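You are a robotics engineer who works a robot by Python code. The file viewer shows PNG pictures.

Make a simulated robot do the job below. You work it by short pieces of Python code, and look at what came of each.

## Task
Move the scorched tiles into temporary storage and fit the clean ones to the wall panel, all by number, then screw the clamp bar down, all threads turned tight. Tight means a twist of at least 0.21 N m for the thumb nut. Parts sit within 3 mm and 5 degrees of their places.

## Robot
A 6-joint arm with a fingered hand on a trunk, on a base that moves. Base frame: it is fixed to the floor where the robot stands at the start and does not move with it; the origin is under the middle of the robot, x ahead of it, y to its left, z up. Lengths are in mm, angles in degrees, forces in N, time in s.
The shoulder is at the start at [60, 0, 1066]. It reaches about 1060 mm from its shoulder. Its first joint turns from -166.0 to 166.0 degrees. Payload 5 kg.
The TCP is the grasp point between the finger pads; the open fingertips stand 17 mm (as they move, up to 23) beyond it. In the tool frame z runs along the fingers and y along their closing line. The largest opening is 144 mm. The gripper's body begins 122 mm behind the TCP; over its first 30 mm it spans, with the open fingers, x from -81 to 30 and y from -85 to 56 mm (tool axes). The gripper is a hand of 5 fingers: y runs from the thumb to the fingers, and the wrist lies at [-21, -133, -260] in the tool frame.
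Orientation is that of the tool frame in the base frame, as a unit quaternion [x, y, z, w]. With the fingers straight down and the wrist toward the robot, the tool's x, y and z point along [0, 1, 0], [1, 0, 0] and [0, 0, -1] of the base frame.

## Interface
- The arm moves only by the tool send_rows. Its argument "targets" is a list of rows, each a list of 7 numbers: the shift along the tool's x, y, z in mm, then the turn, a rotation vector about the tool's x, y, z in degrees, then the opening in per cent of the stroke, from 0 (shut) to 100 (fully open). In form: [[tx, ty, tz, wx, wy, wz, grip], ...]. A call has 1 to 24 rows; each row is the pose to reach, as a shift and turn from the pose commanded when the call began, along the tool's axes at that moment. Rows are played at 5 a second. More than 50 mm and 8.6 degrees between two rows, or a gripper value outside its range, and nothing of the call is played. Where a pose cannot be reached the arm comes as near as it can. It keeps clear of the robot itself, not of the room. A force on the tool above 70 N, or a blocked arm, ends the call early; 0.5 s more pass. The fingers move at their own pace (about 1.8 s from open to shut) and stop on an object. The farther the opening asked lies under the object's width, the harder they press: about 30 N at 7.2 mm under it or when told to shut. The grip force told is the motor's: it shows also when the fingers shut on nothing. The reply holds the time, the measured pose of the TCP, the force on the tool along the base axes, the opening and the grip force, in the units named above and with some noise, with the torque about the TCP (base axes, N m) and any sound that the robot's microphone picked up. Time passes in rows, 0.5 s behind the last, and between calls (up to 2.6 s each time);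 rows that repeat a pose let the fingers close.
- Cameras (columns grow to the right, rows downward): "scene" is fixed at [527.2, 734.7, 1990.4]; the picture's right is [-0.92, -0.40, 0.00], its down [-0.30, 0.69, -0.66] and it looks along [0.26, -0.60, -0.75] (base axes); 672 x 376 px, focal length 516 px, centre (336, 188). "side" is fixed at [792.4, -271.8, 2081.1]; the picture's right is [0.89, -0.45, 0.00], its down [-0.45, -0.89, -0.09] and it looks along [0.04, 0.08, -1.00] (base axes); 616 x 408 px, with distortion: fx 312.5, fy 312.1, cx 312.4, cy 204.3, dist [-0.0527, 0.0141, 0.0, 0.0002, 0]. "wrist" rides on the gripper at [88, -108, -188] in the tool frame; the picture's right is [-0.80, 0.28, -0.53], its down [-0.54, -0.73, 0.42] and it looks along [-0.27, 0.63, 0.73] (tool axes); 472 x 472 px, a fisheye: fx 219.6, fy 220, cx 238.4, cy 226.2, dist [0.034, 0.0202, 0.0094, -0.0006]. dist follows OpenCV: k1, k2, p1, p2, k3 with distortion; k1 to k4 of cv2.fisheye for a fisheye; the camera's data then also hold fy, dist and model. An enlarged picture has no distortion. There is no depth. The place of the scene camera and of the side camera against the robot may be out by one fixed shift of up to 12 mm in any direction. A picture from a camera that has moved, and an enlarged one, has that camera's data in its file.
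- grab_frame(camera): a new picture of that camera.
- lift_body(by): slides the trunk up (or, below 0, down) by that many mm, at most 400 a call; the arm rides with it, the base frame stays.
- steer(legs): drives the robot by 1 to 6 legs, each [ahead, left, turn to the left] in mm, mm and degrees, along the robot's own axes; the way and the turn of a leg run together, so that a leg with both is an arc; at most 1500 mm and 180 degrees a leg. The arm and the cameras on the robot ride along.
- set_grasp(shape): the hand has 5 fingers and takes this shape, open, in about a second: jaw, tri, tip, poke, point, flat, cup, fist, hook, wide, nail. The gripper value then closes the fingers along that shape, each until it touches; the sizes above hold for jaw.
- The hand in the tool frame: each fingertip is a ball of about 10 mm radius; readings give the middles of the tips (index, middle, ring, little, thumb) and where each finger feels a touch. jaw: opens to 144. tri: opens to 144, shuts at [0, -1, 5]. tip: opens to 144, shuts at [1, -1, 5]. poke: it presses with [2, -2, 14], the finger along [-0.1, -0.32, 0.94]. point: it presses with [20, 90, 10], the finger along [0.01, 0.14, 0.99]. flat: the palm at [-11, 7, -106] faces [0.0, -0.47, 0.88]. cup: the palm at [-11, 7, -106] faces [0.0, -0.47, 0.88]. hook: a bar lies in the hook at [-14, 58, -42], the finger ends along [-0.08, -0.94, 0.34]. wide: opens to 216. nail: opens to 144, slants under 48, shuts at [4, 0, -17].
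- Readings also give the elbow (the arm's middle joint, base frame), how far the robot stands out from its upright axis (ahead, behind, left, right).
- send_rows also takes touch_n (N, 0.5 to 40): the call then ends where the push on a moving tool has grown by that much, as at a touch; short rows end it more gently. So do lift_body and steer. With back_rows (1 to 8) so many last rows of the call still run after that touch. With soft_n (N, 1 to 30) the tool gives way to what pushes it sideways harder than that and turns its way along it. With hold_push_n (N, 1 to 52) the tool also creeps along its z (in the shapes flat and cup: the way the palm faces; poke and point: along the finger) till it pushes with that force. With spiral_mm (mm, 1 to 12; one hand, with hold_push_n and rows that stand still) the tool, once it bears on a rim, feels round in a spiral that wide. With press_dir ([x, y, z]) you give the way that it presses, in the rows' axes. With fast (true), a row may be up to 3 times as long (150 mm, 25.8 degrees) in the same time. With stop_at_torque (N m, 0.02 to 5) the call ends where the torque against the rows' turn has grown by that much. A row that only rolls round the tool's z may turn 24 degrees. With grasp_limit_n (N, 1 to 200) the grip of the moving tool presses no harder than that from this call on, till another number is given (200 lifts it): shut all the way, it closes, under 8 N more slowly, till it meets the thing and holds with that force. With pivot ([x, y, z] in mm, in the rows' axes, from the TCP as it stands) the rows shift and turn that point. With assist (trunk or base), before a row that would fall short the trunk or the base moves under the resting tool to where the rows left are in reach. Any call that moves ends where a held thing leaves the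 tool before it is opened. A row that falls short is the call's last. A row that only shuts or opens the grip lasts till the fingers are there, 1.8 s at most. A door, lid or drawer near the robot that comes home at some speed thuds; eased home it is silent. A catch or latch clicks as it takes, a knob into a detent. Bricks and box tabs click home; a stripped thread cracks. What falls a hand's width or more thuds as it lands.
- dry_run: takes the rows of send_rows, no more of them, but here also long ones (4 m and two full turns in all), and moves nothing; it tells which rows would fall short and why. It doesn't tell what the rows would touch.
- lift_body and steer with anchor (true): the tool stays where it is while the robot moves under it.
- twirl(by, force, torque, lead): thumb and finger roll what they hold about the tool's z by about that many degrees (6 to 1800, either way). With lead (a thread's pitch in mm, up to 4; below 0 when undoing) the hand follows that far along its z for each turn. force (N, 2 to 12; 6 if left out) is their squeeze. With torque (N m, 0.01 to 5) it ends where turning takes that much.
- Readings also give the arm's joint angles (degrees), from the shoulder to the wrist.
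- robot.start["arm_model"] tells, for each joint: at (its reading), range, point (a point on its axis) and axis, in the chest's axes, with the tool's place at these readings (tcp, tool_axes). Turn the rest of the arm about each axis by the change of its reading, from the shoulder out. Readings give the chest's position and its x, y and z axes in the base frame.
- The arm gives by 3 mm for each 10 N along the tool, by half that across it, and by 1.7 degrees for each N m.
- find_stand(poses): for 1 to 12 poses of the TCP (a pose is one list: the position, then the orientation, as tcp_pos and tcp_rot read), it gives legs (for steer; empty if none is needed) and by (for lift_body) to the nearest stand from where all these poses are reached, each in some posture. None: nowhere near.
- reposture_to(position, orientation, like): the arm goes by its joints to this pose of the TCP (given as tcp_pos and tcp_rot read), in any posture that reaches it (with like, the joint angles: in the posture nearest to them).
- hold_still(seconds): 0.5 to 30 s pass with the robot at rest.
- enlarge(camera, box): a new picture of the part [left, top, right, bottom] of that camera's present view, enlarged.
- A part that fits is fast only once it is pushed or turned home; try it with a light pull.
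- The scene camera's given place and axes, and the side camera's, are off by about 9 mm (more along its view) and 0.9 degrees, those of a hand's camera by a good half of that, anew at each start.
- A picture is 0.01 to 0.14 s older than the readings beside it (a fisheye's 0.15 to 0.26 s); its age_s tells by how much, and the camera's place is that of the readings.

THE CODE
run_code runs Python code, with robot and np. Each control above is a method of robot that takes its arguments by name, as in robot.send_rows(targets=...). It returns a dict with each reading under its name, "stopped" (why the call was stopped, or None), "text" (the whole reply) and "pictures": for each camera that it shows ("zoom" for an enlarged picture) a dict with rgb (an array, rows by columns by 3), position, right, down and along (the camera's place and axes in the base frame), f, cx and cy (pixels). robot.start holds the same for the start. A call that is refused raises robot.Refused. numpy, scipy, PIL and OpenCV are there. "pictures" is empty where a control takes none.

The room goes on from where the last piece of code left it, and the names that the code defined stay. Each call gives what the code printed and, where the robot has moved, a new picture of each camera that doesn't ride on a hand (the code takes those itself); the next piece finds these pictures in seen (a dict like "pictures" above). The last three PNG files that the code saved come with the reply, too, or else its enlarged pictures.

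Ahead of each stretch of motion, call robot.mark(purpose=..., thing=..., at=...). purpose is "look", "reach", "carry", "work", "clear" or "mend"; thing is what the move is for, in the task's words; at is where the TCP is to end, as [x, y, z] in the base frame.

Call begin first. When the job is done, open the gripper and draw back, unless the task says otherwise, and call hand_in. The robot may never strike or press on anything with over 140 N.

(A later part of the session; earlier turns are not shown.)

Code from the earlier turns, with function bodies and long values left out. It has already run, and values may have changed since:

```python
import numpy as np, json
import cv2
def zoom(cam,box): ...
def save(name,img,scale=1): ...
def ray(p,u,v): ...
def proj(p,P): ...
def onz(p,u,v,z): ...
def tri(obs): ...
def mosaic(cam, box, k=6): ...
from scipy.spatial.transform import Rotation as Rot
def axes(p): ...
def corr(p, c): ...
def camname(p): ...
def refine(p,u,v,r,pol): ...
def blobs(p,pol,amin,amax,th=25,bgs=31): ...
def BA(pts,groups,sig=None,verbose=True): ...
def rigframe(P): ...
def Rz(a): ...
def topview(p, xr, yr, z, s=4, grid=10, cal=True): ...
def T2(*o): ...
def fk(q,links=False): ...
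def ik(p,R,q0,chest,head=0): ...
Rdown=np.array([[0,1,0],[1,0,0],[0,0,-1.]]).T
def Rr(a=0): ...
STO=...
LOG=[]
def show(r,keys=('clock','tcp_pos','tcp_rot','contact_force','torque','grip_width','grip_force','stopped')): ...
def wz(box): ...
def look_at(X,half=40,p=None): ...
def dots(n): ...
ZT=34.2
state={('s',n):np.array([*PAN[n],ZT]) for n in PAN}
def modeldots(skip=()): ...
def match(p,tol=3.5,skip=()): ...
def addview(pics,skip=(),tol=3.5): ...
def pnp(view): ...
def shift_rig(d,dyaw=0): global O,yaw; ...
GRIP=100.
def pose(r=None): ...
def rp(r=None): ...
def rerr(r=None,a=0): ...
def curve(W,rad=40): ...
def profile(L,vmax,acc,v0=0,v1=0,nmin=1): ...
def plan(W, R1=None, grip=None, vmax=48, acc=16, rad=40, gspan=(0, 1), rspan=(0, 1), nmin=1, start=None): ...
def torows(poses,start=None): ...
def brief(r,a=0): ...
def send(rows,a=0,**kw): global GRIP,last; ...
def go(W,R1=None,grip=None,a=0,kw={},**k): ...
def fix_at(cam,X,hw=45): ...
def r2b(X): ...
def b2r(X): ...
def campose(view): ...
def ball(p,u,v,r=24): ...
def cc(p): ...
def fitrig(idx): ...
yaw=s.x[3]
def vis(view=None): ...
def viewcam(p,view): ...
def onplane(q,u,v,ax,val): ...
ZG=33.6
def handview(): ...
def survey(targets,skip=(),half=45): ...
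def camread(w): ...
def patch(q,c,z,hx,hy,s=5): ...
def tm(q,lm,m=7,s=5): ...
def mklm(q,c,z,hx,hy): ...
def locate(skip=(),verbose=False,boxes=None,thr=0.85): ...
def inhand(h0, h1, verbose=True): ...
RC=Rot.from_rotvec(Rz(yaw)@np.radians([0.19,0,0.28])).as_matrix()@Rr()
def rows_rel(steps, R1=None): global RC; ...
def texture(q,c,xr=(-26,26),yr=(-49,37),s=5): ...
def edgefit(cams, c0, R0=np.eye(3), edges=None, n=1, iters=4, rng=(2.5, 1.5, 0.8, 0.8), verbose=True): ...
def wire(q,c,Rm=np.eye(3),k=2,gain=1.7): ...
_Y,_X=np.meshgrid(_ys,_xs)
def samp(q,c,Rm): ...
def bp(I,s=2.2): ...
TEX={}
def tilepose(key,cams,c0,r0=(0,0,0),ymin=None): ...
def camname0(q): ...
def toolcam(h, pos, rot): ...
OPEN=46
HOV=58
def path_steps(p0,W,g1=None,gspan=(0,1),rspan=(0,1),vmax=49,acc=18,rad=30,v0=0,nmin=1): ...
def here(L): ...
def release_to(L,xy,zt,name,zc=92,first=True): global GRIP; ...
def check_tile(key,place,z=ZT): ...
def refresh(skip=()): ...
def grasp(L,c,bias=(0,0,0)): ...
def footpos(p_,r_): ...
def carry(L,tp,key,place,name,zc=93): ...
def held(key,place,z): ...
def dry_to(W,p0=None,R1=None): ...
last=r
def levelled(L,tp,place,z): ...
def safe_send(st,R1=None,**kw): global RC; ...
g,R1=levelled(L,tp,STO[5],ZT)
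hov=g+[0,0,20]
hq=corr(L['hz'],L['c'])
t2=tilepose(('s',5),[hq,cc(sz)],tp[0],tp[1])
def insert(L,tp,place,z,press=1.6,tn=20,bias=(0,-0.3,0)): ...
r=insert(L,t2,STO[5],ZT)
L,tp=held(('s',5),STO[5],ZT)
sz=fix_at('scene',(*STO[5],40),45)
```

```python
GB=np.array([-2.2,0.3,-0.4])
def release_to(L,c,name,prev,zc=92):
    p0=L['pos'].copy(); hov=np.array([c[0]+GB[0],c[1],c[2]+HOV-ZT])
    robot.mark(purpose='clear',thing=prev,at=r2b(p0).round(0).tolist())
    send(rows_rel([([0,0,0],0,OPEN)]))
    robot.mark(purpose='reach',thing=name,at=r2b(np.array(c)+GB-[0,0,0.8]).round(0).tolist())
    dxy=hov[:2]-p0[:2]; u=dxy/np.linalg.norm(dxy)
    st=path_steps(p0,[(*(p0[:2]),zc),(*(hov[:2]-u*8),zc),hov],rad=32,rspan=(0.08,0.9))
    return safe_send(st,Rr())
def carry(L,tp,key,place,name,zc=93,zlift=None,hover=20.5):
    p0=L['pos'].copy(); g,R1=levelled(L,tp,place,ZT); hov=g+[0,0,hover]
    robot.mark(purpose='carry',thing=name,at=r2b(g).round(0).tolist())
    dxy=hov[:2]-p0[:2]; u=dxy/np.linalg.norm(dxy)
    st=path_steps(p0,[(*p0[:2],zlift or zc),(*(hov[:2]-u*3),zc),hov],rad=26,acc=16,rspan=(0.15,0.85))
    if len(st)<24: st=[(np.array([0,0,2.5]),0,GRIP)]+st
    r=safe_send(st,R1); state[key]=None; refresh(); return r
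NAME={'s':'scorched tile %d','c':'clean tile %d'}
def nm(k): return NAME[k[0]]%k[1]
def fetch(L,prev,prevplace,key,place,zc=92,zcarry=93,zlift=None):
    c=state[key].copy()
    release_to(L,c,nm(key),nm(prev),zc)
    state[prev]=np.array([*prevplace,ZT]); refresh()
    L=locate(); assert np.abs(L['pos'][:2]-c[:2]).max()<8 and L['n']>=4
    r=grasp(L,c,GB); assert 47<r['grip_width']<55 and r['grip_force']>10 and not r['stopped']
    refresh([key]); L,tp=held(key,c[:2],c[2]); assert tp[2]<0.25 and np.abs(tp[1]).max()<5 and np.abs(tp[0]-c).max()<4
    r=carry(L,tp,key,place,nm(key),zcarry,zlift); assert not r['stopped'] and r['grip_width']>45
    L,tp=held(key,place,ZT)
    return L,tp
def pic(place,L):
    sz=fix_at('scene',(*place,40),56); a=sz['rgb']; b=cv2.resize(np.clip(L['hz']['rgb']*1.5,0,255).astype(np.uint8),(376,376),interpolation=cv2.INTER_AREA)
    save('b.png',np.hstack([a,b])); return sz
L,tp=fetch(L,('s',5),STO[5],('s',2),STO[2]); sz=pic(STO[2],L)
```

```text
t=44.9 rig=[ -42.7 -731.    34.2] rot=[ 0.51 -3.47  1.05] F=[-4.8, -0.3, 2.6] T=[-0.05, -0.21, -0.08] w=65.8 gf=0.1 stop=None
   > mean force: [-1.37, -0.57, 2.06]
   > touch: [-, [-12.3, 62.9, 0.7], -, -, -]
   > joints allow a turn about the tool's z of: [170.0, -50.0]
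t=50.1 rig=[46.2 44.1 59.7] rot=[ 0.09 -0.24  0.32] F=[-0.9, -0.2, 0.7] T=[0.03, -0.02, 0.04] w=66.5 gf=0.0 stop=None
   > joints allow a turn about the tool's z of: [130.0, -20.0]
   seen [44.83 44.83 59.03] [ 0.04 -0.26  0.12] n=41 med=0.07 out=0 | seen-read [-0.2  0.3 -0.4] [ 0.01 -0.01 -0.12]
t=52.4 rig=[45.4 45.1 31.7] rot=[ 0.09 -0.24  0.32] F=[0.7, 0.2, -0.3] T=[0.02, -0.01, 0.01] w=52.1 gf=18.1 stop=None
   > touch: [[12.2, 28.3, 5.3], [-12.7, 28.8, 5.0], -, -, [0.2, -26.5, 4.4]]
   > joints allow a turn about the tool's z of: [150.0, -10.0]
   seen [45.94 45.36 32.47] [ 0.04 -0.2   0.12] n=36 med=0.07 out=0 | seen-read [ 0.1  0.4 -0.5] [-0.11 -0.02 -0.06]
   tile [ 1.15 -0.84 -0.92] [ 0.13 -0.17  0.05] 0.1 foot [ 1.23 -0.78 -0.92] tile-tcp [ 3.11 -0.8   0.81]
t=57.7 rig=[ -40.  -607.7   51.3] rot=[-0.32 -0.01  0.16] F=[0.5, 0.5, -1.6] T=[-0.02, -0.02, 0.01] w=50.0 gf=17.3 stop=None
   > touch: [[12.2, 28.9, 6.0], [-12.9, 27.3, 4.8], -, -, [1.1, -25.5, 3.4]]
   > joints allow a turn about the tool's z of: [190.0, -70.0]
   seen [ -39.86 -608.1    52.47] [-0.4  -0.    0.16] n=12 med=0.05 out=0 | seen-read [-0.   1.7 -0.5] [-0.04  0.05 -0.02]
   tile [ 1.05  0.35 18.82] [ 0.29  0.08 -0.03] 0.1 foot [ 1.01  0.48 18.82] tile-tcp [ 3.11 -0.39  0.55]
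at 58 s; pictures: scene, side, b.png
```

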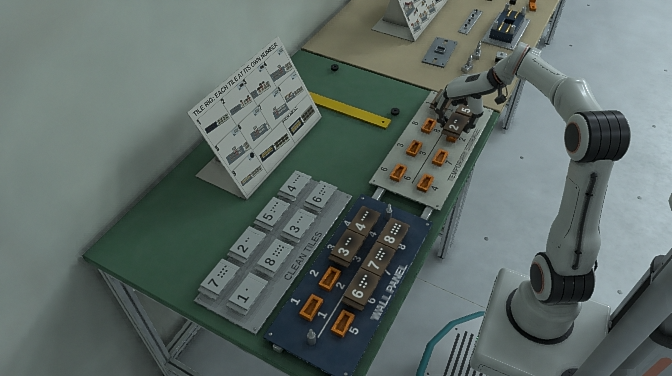

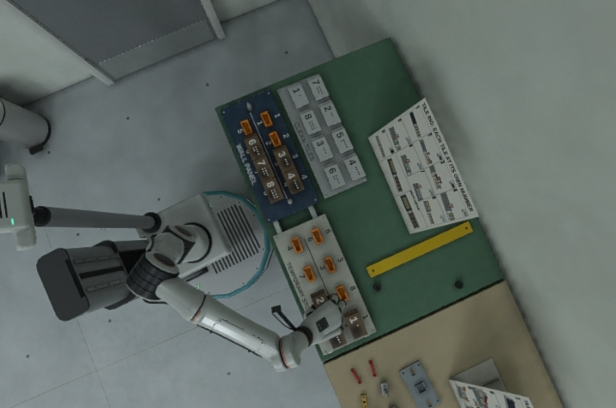

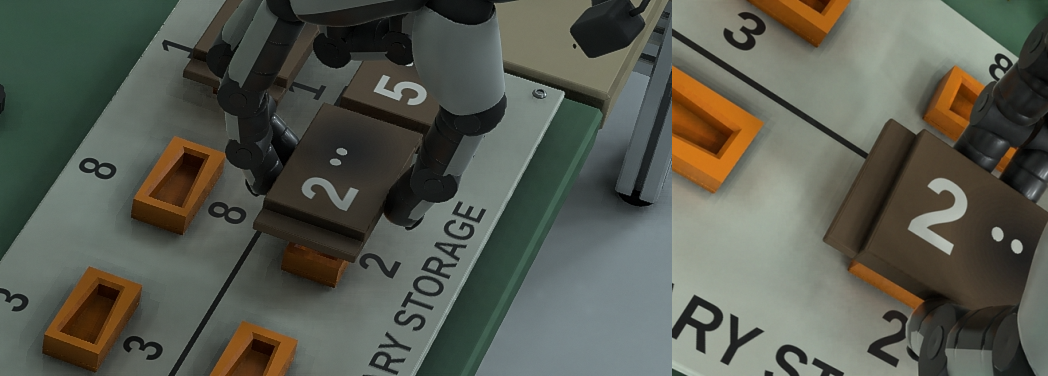

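```python
def seat(L,tp,key,place,sz=None):
    if sz is not None:
        t2=tilepose(key,[corr(L['hz'],L['c']),cc(sz)],tp[0],tp[1]); print('   two cams',(t2[0]-[*place,ZT]).round(2),t2[1].round(2),round(t2[2],2))
        if t2[2]<0.2 and np.abs(t2[0]-tp[0]).max()<1.5: tp=t2
    else: tp=(tp[0]+[-0.5,0.25,0.45],tp[1],tp[2])
    r=insert(L,tp,place,ZT)
    L,tp=held(key,place,ZT); return L,tp
L,tp=seat(L,tp,('s',2),STO[2],sz); sz=pic(STO[2],L)
```

```text
two cams [ 1.29  0.19 18.18] [ 0.53  0.07 -0.12] 0.12
t=59.3 rig=[ -41.  -609.4   33.4] rot=[-0.49 -0.02  0.08] F=[0.5, -3.0, 0.3] T=[-0.03, 0.01, -0.04] w=50.2 gf=18.0 stop=None
   > mean force: [0.26, -2.41, 1.36]
   > touch: [[12.0, 29.2, 6.5], [-12.4, 28.7, 5.1], -, -, [0.1, -25.8, 3.4]]
   > joints allow a turn about the tool's z of: [40.0, -70.0]
   seen [ -41.25 -608.38   33.72] [-0.39 -0.01  0.06] n=12 med=0.06 out=0 | seen-read [-0.7  1.4  0.7] [-0.01 -0.05 -0.08]
   tile [-0.21 -0.49  0.02] [-0.16 -0.01  0.4 ] 0.1 foot [-0.2  -0.56  0.02] tile-tcp [ 3.24 -0.95  0.5 ]
at 59 s; pictures: scene, side, b.png
```

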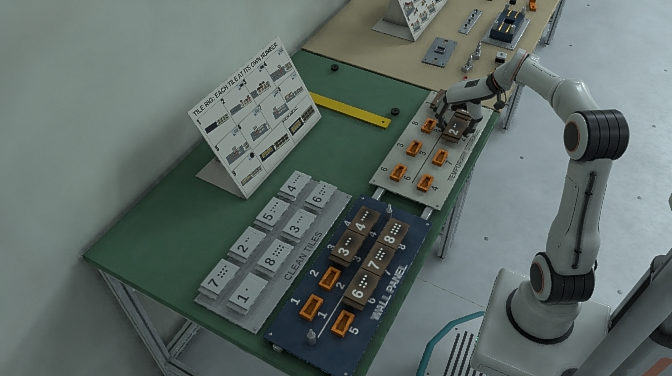

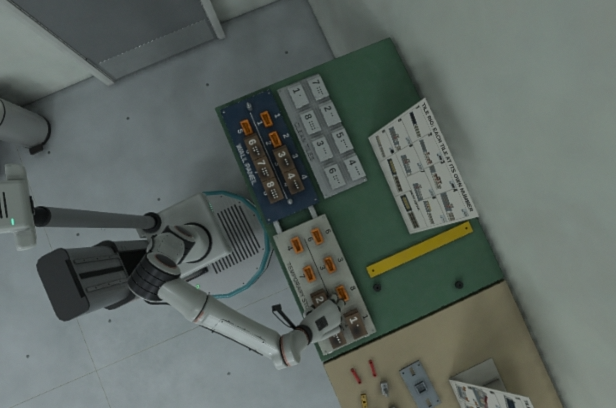

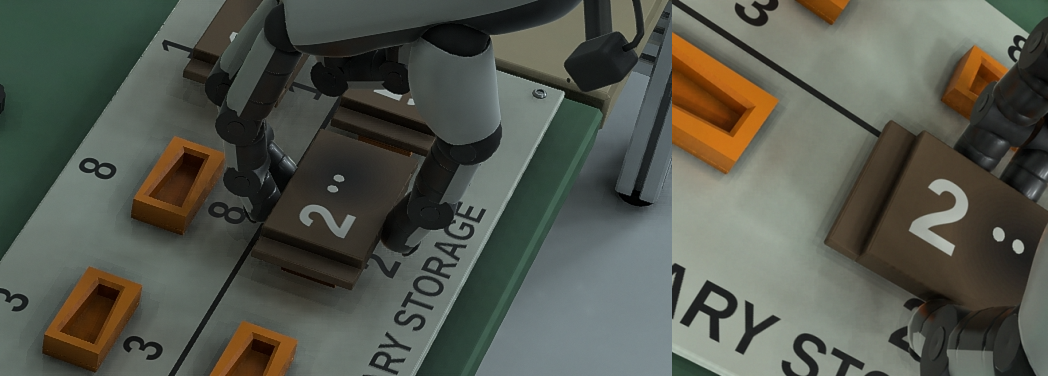

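```python
REL=41.5; OPEN=43.5
def release_to(L,c,name,prev,zc=92,back=0):
    p0=L['pos'].copy(); hov=np.array([c[0]+GB[0],c[1],c[2]+HOV-ZT])
    robot.mark(purpose='clear',thing=prev,at=r2b(p0).round(0).tolist())
    send(rows_rel([([-back,0,0],0,REL)])); p0[0]-=back
    robot.mark(purpose='reach',thing=name,at=r2b(np.array(c)+GB-[0,0,0.8]).round(0).tolist())
    dxy=hov[:2]-p0[:2]; u=dxy/np.linalg.norm(dxy)
    st=path_steps(p0,[(*(p0[:2]),zc),(*(hov[:2]-u*8),zc),hov],g1=OPEN,gspan=(0.3,0.31),rad=32,rspan=(0.08,0.9))
    st=[(d,f,REL if g<(REL+OPEN)/2 else OPEN) for d,f,g in st]
    return safe_send(st,Rr())
OPEN=44.0
release_to(L,state[('s',6)],nm(('s',6)),nm(('s',2)))
for n in (1,5,2): state[('s',n)]=check_tile(('s',n),STO[n])[0]
refresh(); L=locate()
pt=r2b(L['pos']); Rt=Rz(yaw)@L['Rt']; tips=[pt+Rt@np.array(t) for t in last['fingertips']]; print(last['fingertips'])
hz=wz([195,195,275,275]); hq=corr(hz,L['c'])
u,v=proj(cc(robot.start['pictures']['scene']),pt)[0]; sz=zoom('scene',[u-36,v-22,u+36,v+18]); sq=cc(sz)
def circ(q,k=2):
    im=cv2.resize(np.clip(q['rgb']*2.2,0,255).astype(np.uint8),None,fx=k,fy=k,interpolation=cv2.INTER_CUBIC)
    for i in (0,1,4):
        X=tips[i]; d=(X-q['position']); d/=np.linalg.norm(d); a=np.cross(d,[0,0,1]); a/=np.linalg.norm(a); b=np.cross(d,a)
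        t=np.linspace(0,2*np.pi,40)[:,None]; uv=(proj(q,X+10*(a*np.cos(t)+b*np.sin(t)))+0.5)*k-0.5
        cv2.polylines(im,[np.round(uv*16).astype(np.int32)],True,(255,255,0),1,cv2.LINE_AA,4)
    return im
save('a.png',circ(hq)); save('b.png',circ(sq))
```

```text
t=60.8 rig=[ -41.5 -608.4   33.8] rot=[-0.4  -0.09  0.16] F=[-0.2, 0.8, -0.8] T=[0.05, -0.02, 0.03] w=59.4 gf=0.0 stop=None
   > mean force: [0.42, -0.89, 0.0]
   > joints allow a turn about the tool's z of: [40.0, -70.0]
t=65.4 rig=[-40.6  44.7  57.8] rot=[-0.08  0.08  0.  ] F=[-0.7, 0.1, 0.5] T=[0.0, 0.03, -0.04] w=62.1 gf=0.0 stop=None
   > joints allow a turn about the tool's z of: [200.0, -20.0]
   placed ('s', 1) [-0.32 -0.16  0.01] [ 0.3   0.1  -0.06] 0.07
   placed ('s', 5) [-0.54 -0.08  0.02] [ 0.19 -0.22 -0.01] 0.16
   placed ('s', 2) [-0.74 -0.12 -0.03] [ 0.36 -0.03  0.01] 0.13
   seen [-40.47  46.77  59.01] [-0.25  0.09 -0.04] n=29 med=0.20 out=0 | seen-read [0.8 1.2 0.9] [-0.12  0.09 -0.03]
[[12.0, 40.3, 6.9], [-11.9, 42.0, 5.7], [-36.0, -10.7, -79.3], [-51.0, -10.8, -88.2], [0.3, -41.9, 4.2]]
at 65 s; pictures: scene, side, a.png, b.png
```

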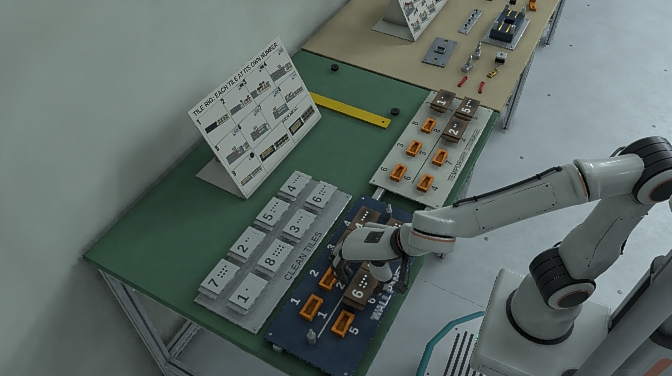

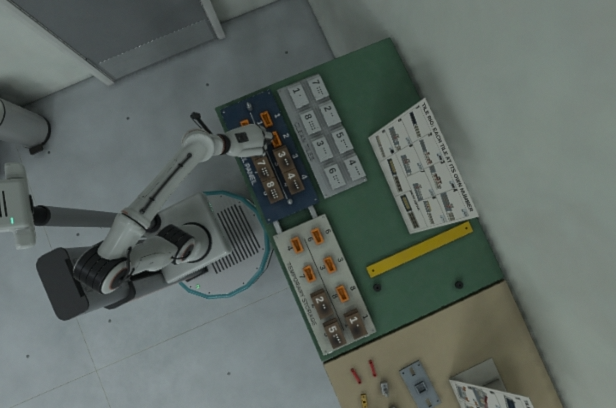

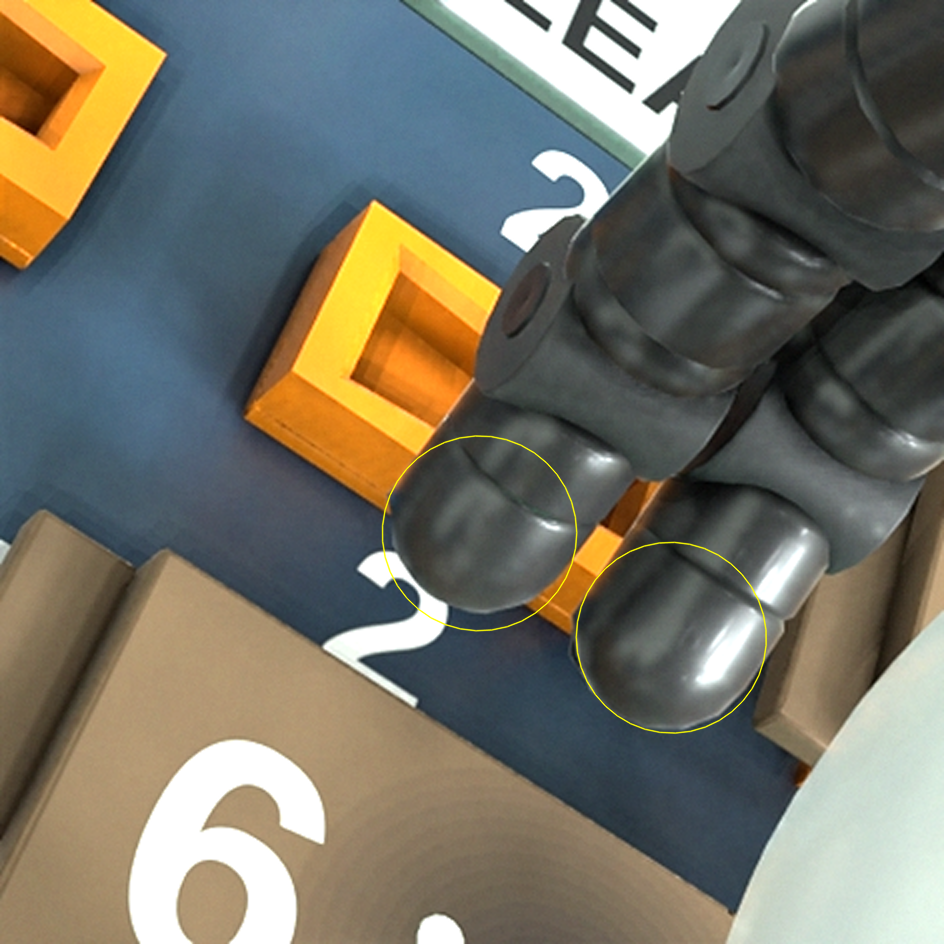

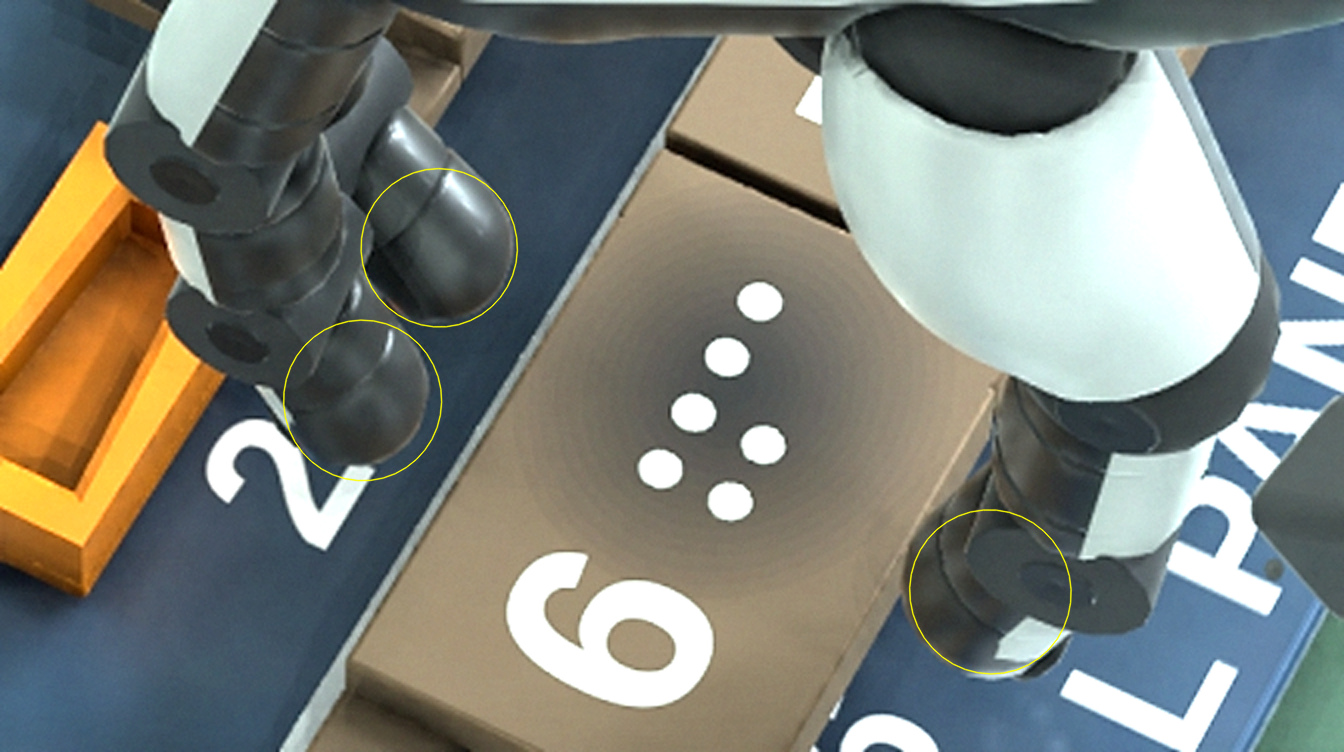

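```python
GB=np.array([-2.0,0.2,2.0])
def insert(L,tp,place,z,press=1.8,tn=20,bias=(0,-0.6,0)):
    g,R1=levelled(L,tp,place,z); d=g-L['pos']+bias; h=-d[2]+press
    if np.abs(tp[1]).max()<0.6: R1=None
    zs=[1.5]+list(np.linspace(1.5,h,int(np.ceil((h-1.5)/4.9))+1)[1:])+[h,h]
    return send(rows_rel([([d[0],d[1],-zz],1,GRIP) for zz in zs],R1),touch_n=tn)
def take(L,key,place,zcarry=93,zlift=None):
    c=state[key].copy(); assert np.abs(L['pos'][:2]-c[:2]).max()<8 and L['n']>=4
    r=grasp(L,c,GB); assert 47<r['grip_width']<55 and r['grip_force']>10 and not r['stopped']
    refresh([key]); L,tp=held(key,c[:2],c[2]); assert tp[2]<0.25 and np.abs(tp[1]).max()<5 and np.abs(tp[0]-c).max()<4
    r=carry(L,tp,key,place,nm(key),zcarry,zlift); assert not r['stopped'] and r['grip_width']>45
    return held(key,place,ZT)
def good(tp,place): return tp[2]<0.2 and np.abs(tp[0][:2]-place).max()<4.5 and np.abs(tp[1]).max()<3 and 15.5<tp[0][2]-ZT<26
L,tp=take(L,('s',6),STO[6]); sz=pic(STO[6],L)
if good(tp,STO[6]):
    L,tp=seat(L,tp,('s',6),STO[6]); sz=pic(STO[6],L)
```

```text
t=67.8 rig=[-39.1  43.7  34.5] rot=[-0.08  0.08  0.  ] F=[0.3, -0.2, -1.2] T=[-0.01, 0.01, 0.03] w=49.4 gf=17.7 stop=None
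   > touch: [[11.9, 27.1, 6.2], [-12.7, 27.7, 6.4], -, -, [0.3, -27.2, 4.1]]
   > joints allow a turn about the tool's z of: [190.0, -20.0]
   seen [-39.34  43.97  34.99] [-0.17 -0.01 -0.02] n=20 med=0.12 out=0 | seen-read [-0.3  1.  -0.7] [-0.01 -0.01  0.03]
   tile [ 0.3  -0.36 -0.36] [ 0.1  -0.08 -0.82] 0.1 foot [ 0.34 -0.31 -0.36] tile-tcp [ 1.85  1.07 -1.16]
t=71.8 rig=[  46.5 -372.6   55.2] rot=[-0.15 -0.33  1.21] F=[0.8, 0.7, 0.1] T=[-0.03, -0.01, -0.01] w=49.3 gf=17.9 stop=None
   > touch: [[12.5, 27.1, 6.2], [-12.5, 27.9, 5.9], -, -, [-1.0, -27.6, 3.6]]
   > joints allow a turn about the tool's z of: [10.0, -90.0]
   seen [  45.94 -371.82   55.01] [-0.11 -0.29  1.16] n=43 med=0.07 out=0 | seen-read [-0.7 -1.   0.6] [ 0.04  0.05 -0.08]
   tile [-0.37  0.12 19.48] [ 0.34 -0.    1.09] 0.11 foot [-0.37  0.28 19.48] tile-tcp [ 1.59  1.09 -1.32]
t=73.6 rig=[  46.8 -373.    35.1] rot=[-0.24 -0.09 -0.25] F=[0.7, 0.1, 2.1] T=[0.01, -0.07, 0.02] w=49.3 gf=18.2 stop=None
   > mean force: [0.63, -0.64, 1.14]
   > touch: [[12.0, 26.9, 5.9], [-12.0, 26.4, 6.3], -, -, [-1.1, -28.5, 4.6]]
   > joints allow a turn about the tool's z of: [10.0, -90.0]
   seen [  46.22 -372.16   35.02] [-0.22 -0.04 -0.21] n=38 med=0.07 out=0 | seen-read [-0.9  0.5 -1.3] [-0.01  0.13  0.02]
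   tile [ 0.01 -0.44 -0.42] [ 0.36  0.11 -0.09] 0.11 foot [-0.04 -0.27 -0.41] tile-tcp [ 1.7   0.87 -1.24]
at 74 s; pictures: scene, side, b.png
```

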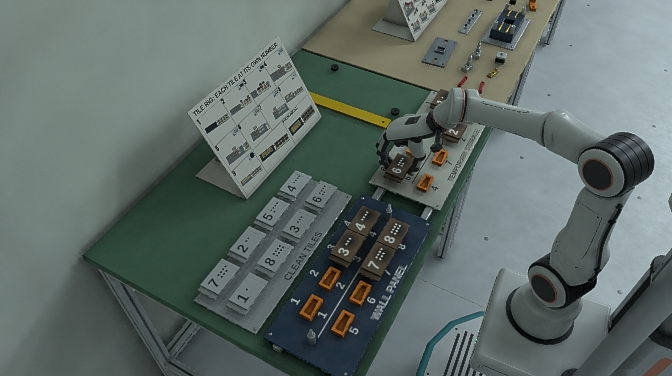

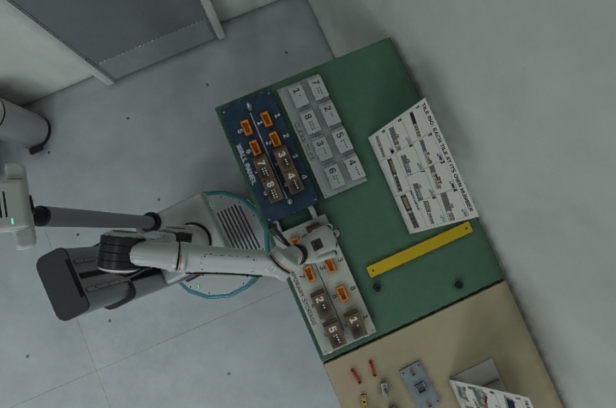

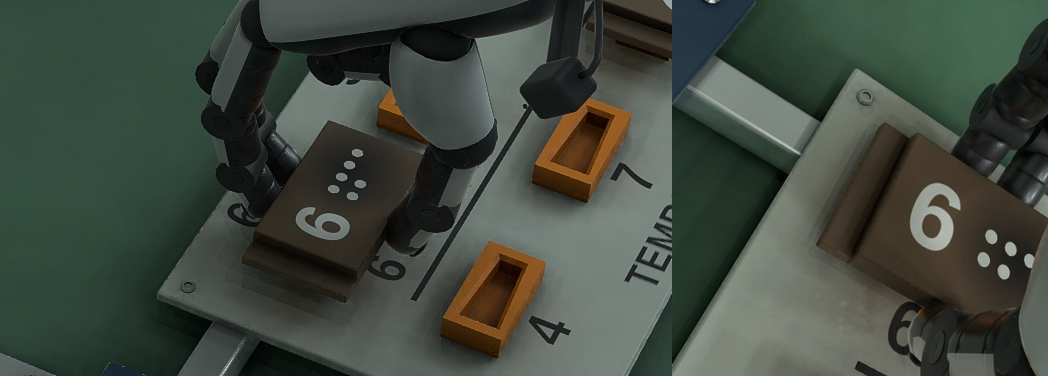

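```python
_carry=carry
def carry(L,tp,key,place,name,zc=93,zlift=None,hover=20.5):
    r_=np.array([0,tp[1][1] if abs(tp[1][1])>0.8 else L['rot'][1],0.]); r_[0]=L['rot'][0]*0; 
    return _carry(L,(tp[0],r_,tp[2]),key,place,name,zc,zlift,hover)
def seated(tp,place): return tp[2]<0.2 and np.abs(tp[0][:2]-place).max()<1.8 and abs(tp[0][2]-ZT+0.3)<0.9 and np.abs(tp[1]).max()<2
def cycle(prev,prevplace,key,place,back=0,zc=92,zcarry=93,zlift=None):
    global L,tp
    assert seated(tp,prevplace)
    release_to(L,state[key],nm(key),nm(prev),zc,back)
    state[prev]=np.array([*prevplace,ZT])+[-0.3,-0.1,0]; refresh()
    try:
        p_,r_,e,a,b=check_tile(prev,prevplace)
        if e<0.2: state[prev]=p_; refresh()
    except Exception as ex: print('   check failed',ex)
    L=locate()
    L,tp=take(L,key,place,zcarry,zlift); pic(place,L)
    if good(tp,place):
        L,tp=seat(L,tp,key,place); pic(place,L); print('SEATED' if seated(tp,place) else 'NOT SEATED')
    else: print('NOT ALIGNED')
cycle(('s',6),STO[6],('s',3),STO[3])
```

```text
t=75.1 rig=[  45.  -372.3   33.6] rot=[-0.08  0.08 -0.25] F=[0.1, 0.3, 1.3] T=[0.01, 0.01, 0.03] w=59.9 gf=0.1 stop=None
   > mean force: [0.63, -0.44, 0.98]
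   > joints allow a turn about the tool's z of: [10.0, -90.0]
t=77.8 rig=[ 45.5 -46.5  57.1] rot=[-0.08  0.08  0.16] F=[0.5, 0.4, 0.2] T=[0.02, 0.01, 0.03] w=62.1 gf=0.0 stop=None
   > joints allow a turn about the tool's z of: [210.0, -10.0]
   placed ('s', 6) [-0.67  0.05  0.22] [ 0.32  0.31 -0.  ] 0.56
   seen [ 45.55 -45.17  58.39] [-0.37 -0.06  0.08] n=60 med=0.09 out=0 | seen-read [-0.3  0.6  1. ] [-0.15 -0.02  0.04]
t=80.3 rig=[ 46.6 -45.5  35.1] rot=[-0.16 -0.17  0.16] F=[0.7, 0.4, 0.1] T=[0.0, -0.02, 0.03] w=50.2 gf=18.5 stop=None
   > touch: [[11.7, 26.8, 5.1], [-12.5, 27.6, 6.0], -, -, [-0.2, -29.1, 3.8]]
   > joints allow a turn about the tool's z of: [210.0, 0.0]
   seen [ 46.13 -44.53  34.49] [-0.14 -0.11  0.09] n=53 med=0.08 out=0 | seen-read [-0.   1.3 -0.9] [-0.02  0.03 -0.06]
   tile [-0.18 -0.51 -0.34] [ 0.43 -0.33 -0.31] 0.1 foot [-0.03 -0.32 -0.34] tile-tcp [ 1.59 -1.39 -0.63]
t=83.7 rig=[  48.  -489.    54.5] rot=[ 0.08 -0.08  0.  ] F=[0.1, -0.1, -0.9] T=[-0.02, 0.03, -0.01] w=49.4 gf=18.3 stop=None
   > touch: [[12.5, 26.9, 5.6], [-11.2, 26.5, 6.0], -, -, [0.4, -28.7, 4.0]]
   > joints allow a turn about the tool's z of: [170.0, -80.0]
   seen [  47.19 -489.53   56.71] [0.44 0.25 0.15] n=32 med=0.12 out=0 | seen-read [-0.4  1.3  1.8] [ 0.45  0.17 -0.04]
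   tile [ 0.65 -0.99 21.77] [ 1.42  0.17 -0.53] 0.1 foot [ 0.57 -0.35 21.78] tile-tcp [ 1.36 -1.31 -0.73]
t=85.5 rig=[  46.4 -488.5   34. ] rot=[-1.05 -0.28  0.65] F=[-0.3, 0.1, 6.7] T=[0.02, 0.02, 0.02] w=49.4 gf=17.9 stop=None
   > mean force: [0.38, 0.49, 6.93]
   > touch: [[12.6, 27.1, 4.7], [-11.9, 27.2, 5.8], -, -, [-1.0, -27.8, 3.3]]
   > joints allow a turn about the tool's z of: [20.0, -80.0]
   seen [  46.57 -489.03   33.59] [-1.04 -0.09  0.54] n=28 med=0.14 out=0 | seen-read [ 0.5  1.7 -0.2] [0.14 0.17 0.  ]
   tile [ 0.18 -1.05 -0.69] [0.36 0.15 0.9 ] 0.1 foot [ 0.11 -0.88 -0.69] tile-tcp [ 1.5  -1.86 -0.08]
SEATED
at 86 s; pictures: scene, side, b.png
```

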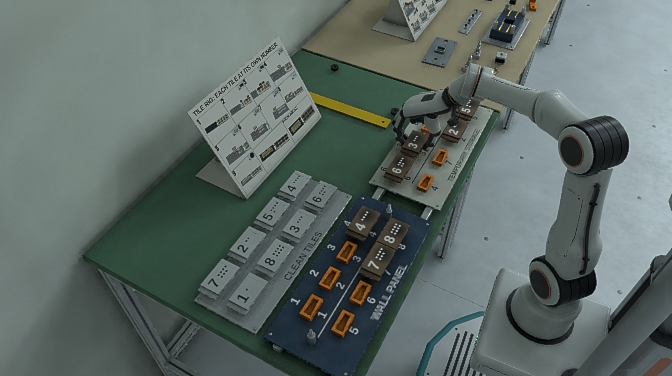

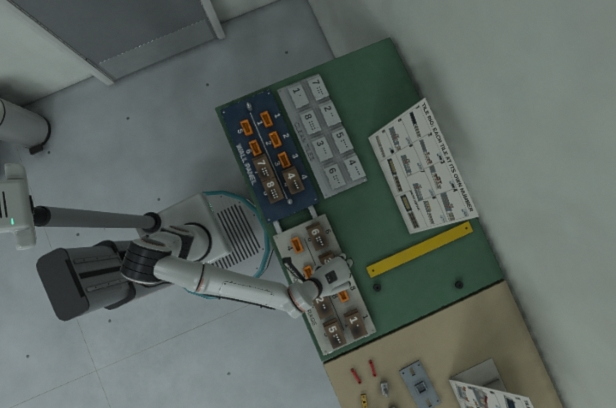

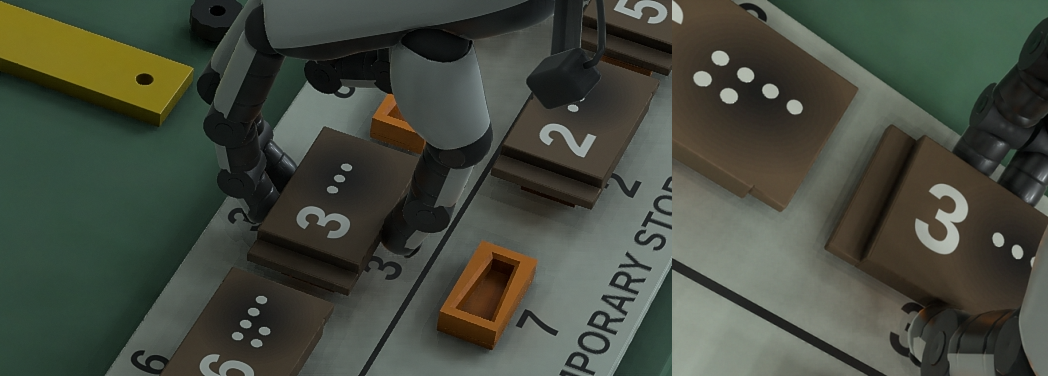

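```python
PENDING={('s',6):STO[6]}; state[('s',6)]=None
def check_tile(key,place,z=ZT):
    a=cc(fix_at('scene',(*place,z),56)); b=cc(fix_at('side',(*place,z),51))
    ok=[]
    for q in (a,b):
        I=bp(samp(q,(place[0]-0.3,place[1]-0.2,z),np.eye(3))[0],4); T=bp(TEX[key],4); m=(np.abs(_X)<20)&(_Y<33)&(_Y>-37)
        if np.corrcoef(I[m],T[m])[0,1]>0.88: ok.append(q)
    if not ok: print('   hidden',key); return None,None,9,a,b
    p_,r_,e=tilepose(key,ok,(*place,z))
    if len(ok)==1:
        o=b2r(ok[0]['position']); p_=o+(p_-o)*(z-o[2])/(p_[2]-o[2])
    print('   placed',key,(p_-[*place,z]).round(2),r_.round(2),round(e,2),f'{len(ok)} cams'); return p_,r_,e,a,b
def recheck():
    for k,pl in list(PENDING.items()):
        p_,r_,e,a,b=check_tile(k,pl)
        if e<0.2: state[k]=p_; PENDING.pop(k)
    refresh()
def cycle(prev,prevplace,key,place,back=0,zc=92,zcarry=93,zlift=None):
    global L,tp
    assert seated(tp,prevplace)
    release_to(L,state[key],nm(key),nm(prev),zc,back)
    PENDING[prev]=prevplace; recheck()
    L=locate()
    L,tp=take(L,key,place,zcarry,zlift); pic(place,L)
    if good(tp,place):
        L,tp=seat(L,tp,key,place); pic(place,L); print('SEATED' if seated(tp,place) else 'NOT SEATED')
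    else: print('NOT ALIGNED')
def insert(L,tp,place,z,press=1.6,tn=20,bias=(0,-0.5,0)):
    rr=np.where(np.abs(tp[1]-[0.4,0,0])>0.8,tp[1]-[0.4,0,0],0)
    g,R1=levelled(L,(tp[0],rr),place,z); d=g-L['pos']+bias; h=-d[2]+press
    zs=[1.5]+list(np.linspace(1.5,h,int(np.ceil((h-1.5)/4.9))+1)[1:])+[h,h]
    return send(rows_rel([([d[0],d[1],-zz],1,GRIP) for zz in zs],R1),touch_n=tn)
cycle(('s',3),STO[3],('s',7),STO[7])
```

```text
t=87.5 rig=[  46.9 -489.3   32.7] rot=[-1.13 -0.04  0.49] F=[1.2, 0.5, 0.8] T=[0.03, -0.01, 0.03] w=59.6 gf=0.0 stop=None
   > mean force: [-0.07, -0.38, 0.51]
   > joints allow a turn about the tool's z of: [20.0, -80.0]
t=90.8 rig=[-41.1 -44.6  55. ] rot=[ 0.01 -0.16  0.  ] F=[-0.3, 0.5, -0.1] T=[0.0, 0.06, 0.03] w=62.6 gf=0.1 stop=None
   > joints allow a turn about the tool's z of: [210.0, -10.0]
   placed ('s', 6) [-0.64  0.06  0.09] [ 0.27 -0.03 -0.02] 0.11 2 cams
   placed ('s', 3) [ 0.08 -0.57  0.08] [0.36 0.05 0.82] 0.07 2 cams
   seen [-40.27 -44.92  56.02] [-0.13 -0.17 -0.1 ] n=46 med=0.08 out=0 | seen-read [-0.5  1.4 -0.4] [-0.02  0.04  0.04]
t=93.2 rig=[-41.8 -46.6  34.8] rot=[ 0.17 -0.16 -0.16] F=[1.1, 0.1, -0.6] T=[0.01, -0.02, -0.01] w=48.1 gf=18.3 stop=None
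   > touch: [[14.1, 26.5, 5.6], [-11.9, 27.1, 6.1], -, -, [-0.7, -28.4, 3.8]]
   > joints allow a turn about the tool's z of: [200.0, -10.0]
   seen [-40.07 -45.35  35.22] [ 0.07 -0.15 -0.11] n=37 med=0.09 out=0 | seen-read [-1.8  1.4  0.1] [-0.08  0.03 -0.04]
   tile [-0.43 -0.52 -0.15] [ 0.15 -0.54 -0.06] 0.09 foot [-0.19 -0.46 -0.15] tile-tcp [ 1.83 -0.57 -1.17]
t=96.9 rig=[ -38.1 -491.1   54.4] rot=[ 0.08 -0.08  0.16] F=[-0.8, -0.1, -0.6] T=[0.02, 0.03, -0.03] w=48.0 gf=17.9 stop=None
   > touch: [[13.0, 27.1, 6.5], [-11.0, 26.6, 5.7], -, -, [0.7, -28.3, 3.9]]
   > joints allow a turn about the tool's z of: [30.0, -80.0]
   seen [ -39.54 -490.33   53.32] [ 0.07 -0.13  0.13] n=24 med=0.06 out=0 | seen-read [-2.   0.2 -0.7] [ 0.08  0.01 -0.1 ]
   tile [-0.27 -0.73 17.31] [-0.45 -0.37  0.41] 0.1 foot [-0.1  -0.94 17.31] tile-tcp [ 1.48 -0.26 -1.81]
t=98.4 rig=[ -38.3 -491.2   35.3] rot=[ 0.9  -0.22  0.16] F=[-2.3, 0.0, 1.3] T=[-0.02, -0.16, 0.04] w=47.7 gf=18.2 stop=None
   > mean force: [-1.91, 0.04, 1.5]
   > touch: [[12.4, 26.5, 6.8], [-11.9, 33.9, 5.1], -, -, [-0.3, -28.1, 4.4]]
   > joints allow a turn about the tool's z of: [30.0, -80.0]
   seen [ -38.79 -490.08   36.13] [ 0.85 -0.13  0.12] n=20 med=0.07 out=0 | seen-read [-0.5  0.3  0.2] [ 0.01 -0.02 -0.01]
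   tile [-0.05 -0.44  0.11] [ 0.09 -0.52  0.21] 0.09 foot [ 0.19 -0.4   0.11] tile-tcp [ 0.94 -0.22 -1.82]
SEATED
at 98 s; pictures: scene, side, b.png
```

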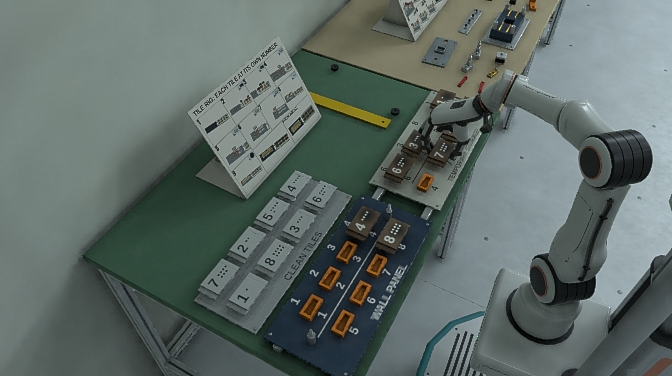

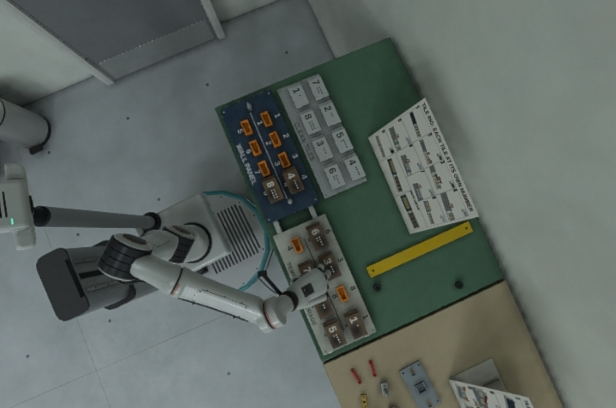

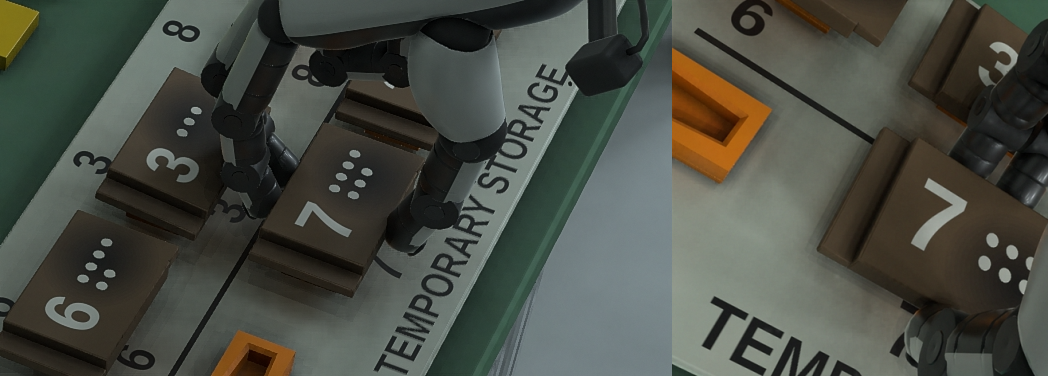

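```python
TILT=0
def Rg(): return Rz(yaw)@Rot.from_rotvec(np.radians([0,TILT,0])).as_matrix()@Rdown
def release_to(L,c,name,prev,zc=92,back=0):
    p0=L['pos'].copy(); hov=np.array([c[0]+GB[0],c[1],c[2]+HOV-ZT])
    robot.mark(purpose='clear',thing=prev,at=r2b(p0).round(0).tolist())
    send(rows_rel([([-back,0,0],0,REL)])); p0[0]-=back
    robot.mark(purpose='reach',thing=name,at=r2b(np.array(c)+GB-[0,0,0.8]).round(0).tolist())
    dxy=hov[:2]-p0[:2]; u=dxy/np.linalg.norm(dxy)
    st=path_steps(p0,[(*(p0[:2]),zc),(*(hov[:2]-u*8),zc),hov],g1=OPEN,gspan=(0.3,0.31),rad=32,rspan=(0.12,0.9))
    st=[(d,f,REL if g<(REL+OPEN)/2 else OPEN) for d,f,g in st]
    return safe_send(st,Rg())
def grasp(L,c,bias=(0,0,0)):
    goal=np.array([c[0],c[1],c[2]-0.8])+bias; d=goal-L['pos']
    st=[(d*[min(1,2*f),min(1,2*f),f],1,OPEN) for f in (0.25,0.65,0.92,1)]+[(d,1,30)]
    return send(rows_rel(st,Rg()),grasp_limit_n=18)
def carry(L,tp,key,place,name,zc=93,zlift=None,hover=20.5):
    r_=np.array([0,tp[1][1] if abs(tp[1][1])>0.8 else 0,0.])
    return _carry(L,(tp[0],r_,tp[2]),key,place,name,zc,zlift,hover)
REL=40.0; TILT=-3; GB=np.array([-2.1,0.2,1.6])
cycle(('s',7),STO[7],('s',4),STO[4],back=0.8)
```

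```text
t=99.8 rig=[ -39.8 -490.9   36.2] rot=[ 0.83 -0.46  0.08] F=[-3.7, 1.1, 4.9] T=[-0.08, -0.26, 0.01] w=56.6 gf=0.1 stop=None
   > touch: [-, [-11.0, 56.5, 1.9], -, -, -]
   > joints allow a turn about the tool's z of: [30.0, -80.0]
t=103.3 rig=[  46.1 -136.5   57.2] rot=[ 0.35 -3.31  0.08] F=[-0.1, 0.1, -0.7] T=[0.03, 0.0, -0.04] w=61.9 gf=0.0 stop=None
   > joints allow a turn about the tool's z of: [0.0, 0.0]
   placed ('s', 7) [-0.23 -0.13  0.  ] [ 0.25 -0.08 -0.02] 0.06 1 cams
   seen [  45.48 -135.85   57.76] [ 0.22 -3.25  0.01] n=57 med=0.11 out=0 | seen-read [-0.5  2.1  1. ] [-0.06  0.09 -0.07]
t=105.6 rig=[  46.4 -137.4   34.1] rot=[ 0.42 -3.23  0.08] F=[-0.2, 0.4, 0.2] T=[0.02, -0.01, 0.03] w=49.1 gf=18.6 stop=None
   > touch: [[13.2, 27.1, 5.5], [-11.6, 26.5, 5.3], -, -, [0.4, -27.1, 4.3]]
   > joints allow a turn about the tool's z of: [0.0, 0.0]
   seen [  46.41 -137.09   34.42] [ 0.22 -3.2  -0.  ] n=47 med=0.12 out=0 | seen-read [-0.8  1.  -0.3] [-0.02  0.14 -0.  ]
   tile [ 0.79 -1.15 -0.51] [ 0.41 -0.   -0.06] 0.08 foot [ 0.79 -0.97 -0.5 ] tile-tcp [ 2.27 -0.26 -0.73]
t=108.4 rig=[ -39.8 -371.1   55.3] rot=[ 0.35 -3.31  0.08] F=[0.4, -0.1, -0.4] T=[0.03, 0.01, 0.0] w=48.7 gf=18.3 stop=None
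   > touch: [[12.9, 27.3, 5.1], [-12.1, 27.2, 4.9], -, -, [-0.3, -28.2, 5.0]]
   > joints allow a turn about the tool's z of: [10.0, -90.0]
   seen [ -39.43 -370.91   55.49] [ 0.32 -3.11  0.16] n=25 med=0.07 out=2 | seen-read [-0.8 -0.5  1.1] [0.09 0.02 0.02]
   tile [ 0.08 -0.16 20.39] [ 0.52 -0.27  0.47] 0.09 foot [ 0.2   0.07 20.39] tile-tcp [ 1.72 -0.11 -0.9 ]
t=110.2 rig=[ -39.5 -372.2   34.4] rot=[ 0.35 -3.31  0.08] F=[-0.8, -0.4, 2.1] T=[0.01, -0.01, -0.05] w=48.7 gf=17.3 stop=None
   > mean force: [-0.19, -0.69, 2.02]
   > touch: [[13.3, 27.0, 5.2], [-12.1, 27.1, 5.2], -, -, [0.9, -28.8, 5.2]]
   > joints allow a turn about the tool's z of: [10.0, -90.0]
   seen [ -39.25 -371.75   34.46] [ 0.24 -3.22  0.1 ] n=24 med=0.07 out=0 | seen-read [-0.4  0.7 -1.5] [ 0.04  0.24 -0.04]
   tile [ 0.17 -0.93 -0.43] [ 0.2  -0.36  0.22] 0.09 foot [ 0.33 -0.84 -0.43] tile-tcp [ 1.62 -0.03 -0.69]
SEATED
at 110 s; pictures: scene, side, b.png
```

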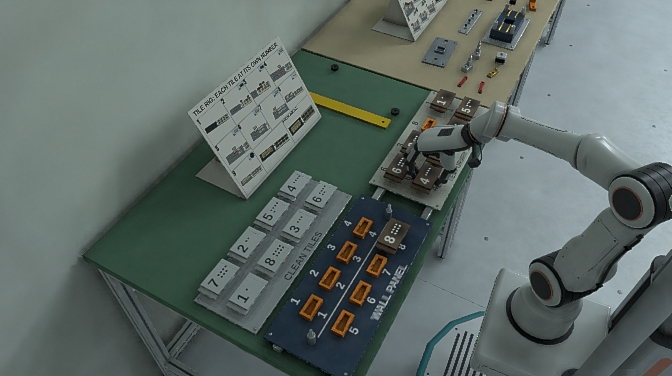

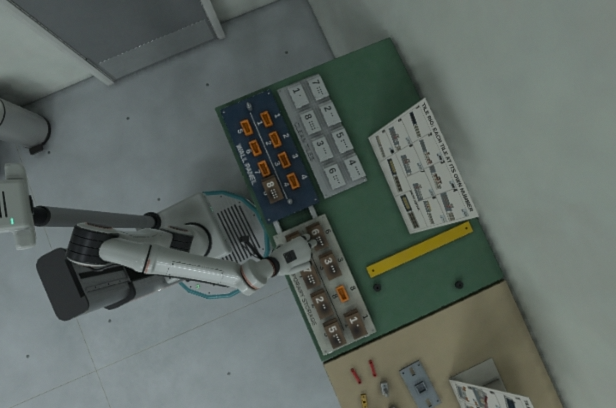

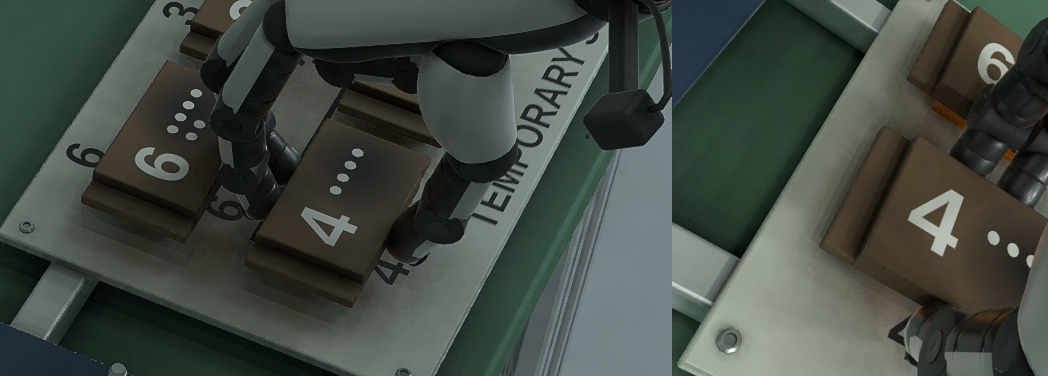

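```python
PENDING[('s',3)]=STO[3]
REL=40.5; TILT=0; GB=np.array([-2.1,0.2,2.0])
cycle(('s',4),STO[4],('s',8),STO[8],back=0.5,zc=88,zcarry=91)
```

```text
t=111.7 rig=[ -41.5 -371.8   35.3] rot=[ 0.11 -3.4  -0.08] F=[-3.3, 0.8, 1.3] T=[-0.05, -0.08, 0.0] w=57.8 gf=0.1 stop=None
   > touch: [-, [-11.8, 59.6, 0.9], -, -, -]
   > joints allow a turn about the tool's z of: [10.0, -90.0]
t=114.0 rig=[ -40.8 -136.4   57.9] rot=[ 0.01 -0.16 -0.16] F=[0.0, 0.3, -0.7] T=[0.02, -0.02, 0.01] w=62.8 gf=0.0 stop=None
   > joints allow a turn about the tool's z of: [220.0, 0.0]
   placed ('s', 3) [ 0.39 -0.62  0.09] [ 0.32 -0.04  0.05] 0.07 2 cams
   placed ('s', 4) [-0.58 -0.01  0.  ] [ 0.3  -2.5   0.24] 0.06 1 cams
   seen [ -40.59 -135.58   59.32] [-0.21 -0.28 -0.04] n=48 med=0.13 out=0 | seen-read [0.1 0.5 1.7] [-0.14 -0.1  -0.08]
t=116.4 rig=[ -39.1 -135.7   32.4] rot=[ 0.09 -0.24 -0.16] F=[1.8, -0.3, 0.0] T=[0.0, -0.02, 0.01] w=50.4 gf=18.0 stop=None
   > touch: [[11.9, 27.1, 6.0], [-11.8, 26.5, 5.8], -, -, [0.0, -27.9, 3.1]]
   > joints allow a turn about the tool's z of: [0.0, 0.0]
   seen [ -39.74 -136.18   32.48] [ 0.04 -0.24 -0.04] n=41 med=0.09 out=0 | seen-read [-0.9 -0.6  0.8] [-0.09  0.04 -0.12]
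   tile [-0.22 -0.69 -0.72] [ 0.19 -0.82 -0.15] 0.1 foot [ 0.15 -0.61 -0.72] tile-tcp [ 1.72 -0.71  1.  ]
t=120.6 rig=[  47.1 -606.    54. ] rot=[0.23 0.41 0.16] F=[0.2, 0.1, 0.1] T=[-0.04, -0.01, -0.01] w=49.5 gf=17.9 stop=None
   > touch: [[11.9, 26.8, 5.8], [-12.1, 26.4, 6.2], -, -, [-0.1, -28.0, 4.1]]
   > joints allow a turn about the tool's z of: [160.0, -70.0]
   seen [  47.37 -607.62   52.11] [0.16 0.59 0.19] n=42 med=0.24 out=5 | seen-read [ 0.2 -0.7 -0.7] [ 0.12  0.1  -0.  ]
   tile [ 1.06  0.82 18.72] [ 0.69  0.22 -0.23] 0.1 foot [ 0.96  1.14 18.72] tile-tcp [ 1.6  -0.4   0.81]
t=122.2 rig=[  46.5 -609.2   32.3] rot=[-0.02  0.49  0.08] F=[0.7, -2.5, 0.2] T=[-0.05, -0.05, -0.06] w=49.5 gf=17.9 stop=None
   > mean force: [0.62, -3.02, 1.1]
   > touch: [[12.1, 26.4, 6.1], [-11.1, 26.8, 6.5], -, -, [0.4, -27.9, 4.3]]
   > joints allow a turn about the tool's z of: [160.0, -70.0]
   seen [  46.41 -608.82   32.82] [0.14 0.52 0.16] n=37 med=0.27 out=5 | seen-read [ 0.5  0.7 -1.2] [ 0.07  0.09 -0.02]
   tile [ 0.07 -0.64 -0.42] [0.1  0.16 0.05] 0.11 foot [-0.   -0.6  -0.42] tile-tcp [ 1.56 -0.67  0.96]
SEATED
at 122 s; pictures: scene, side, b.png
```

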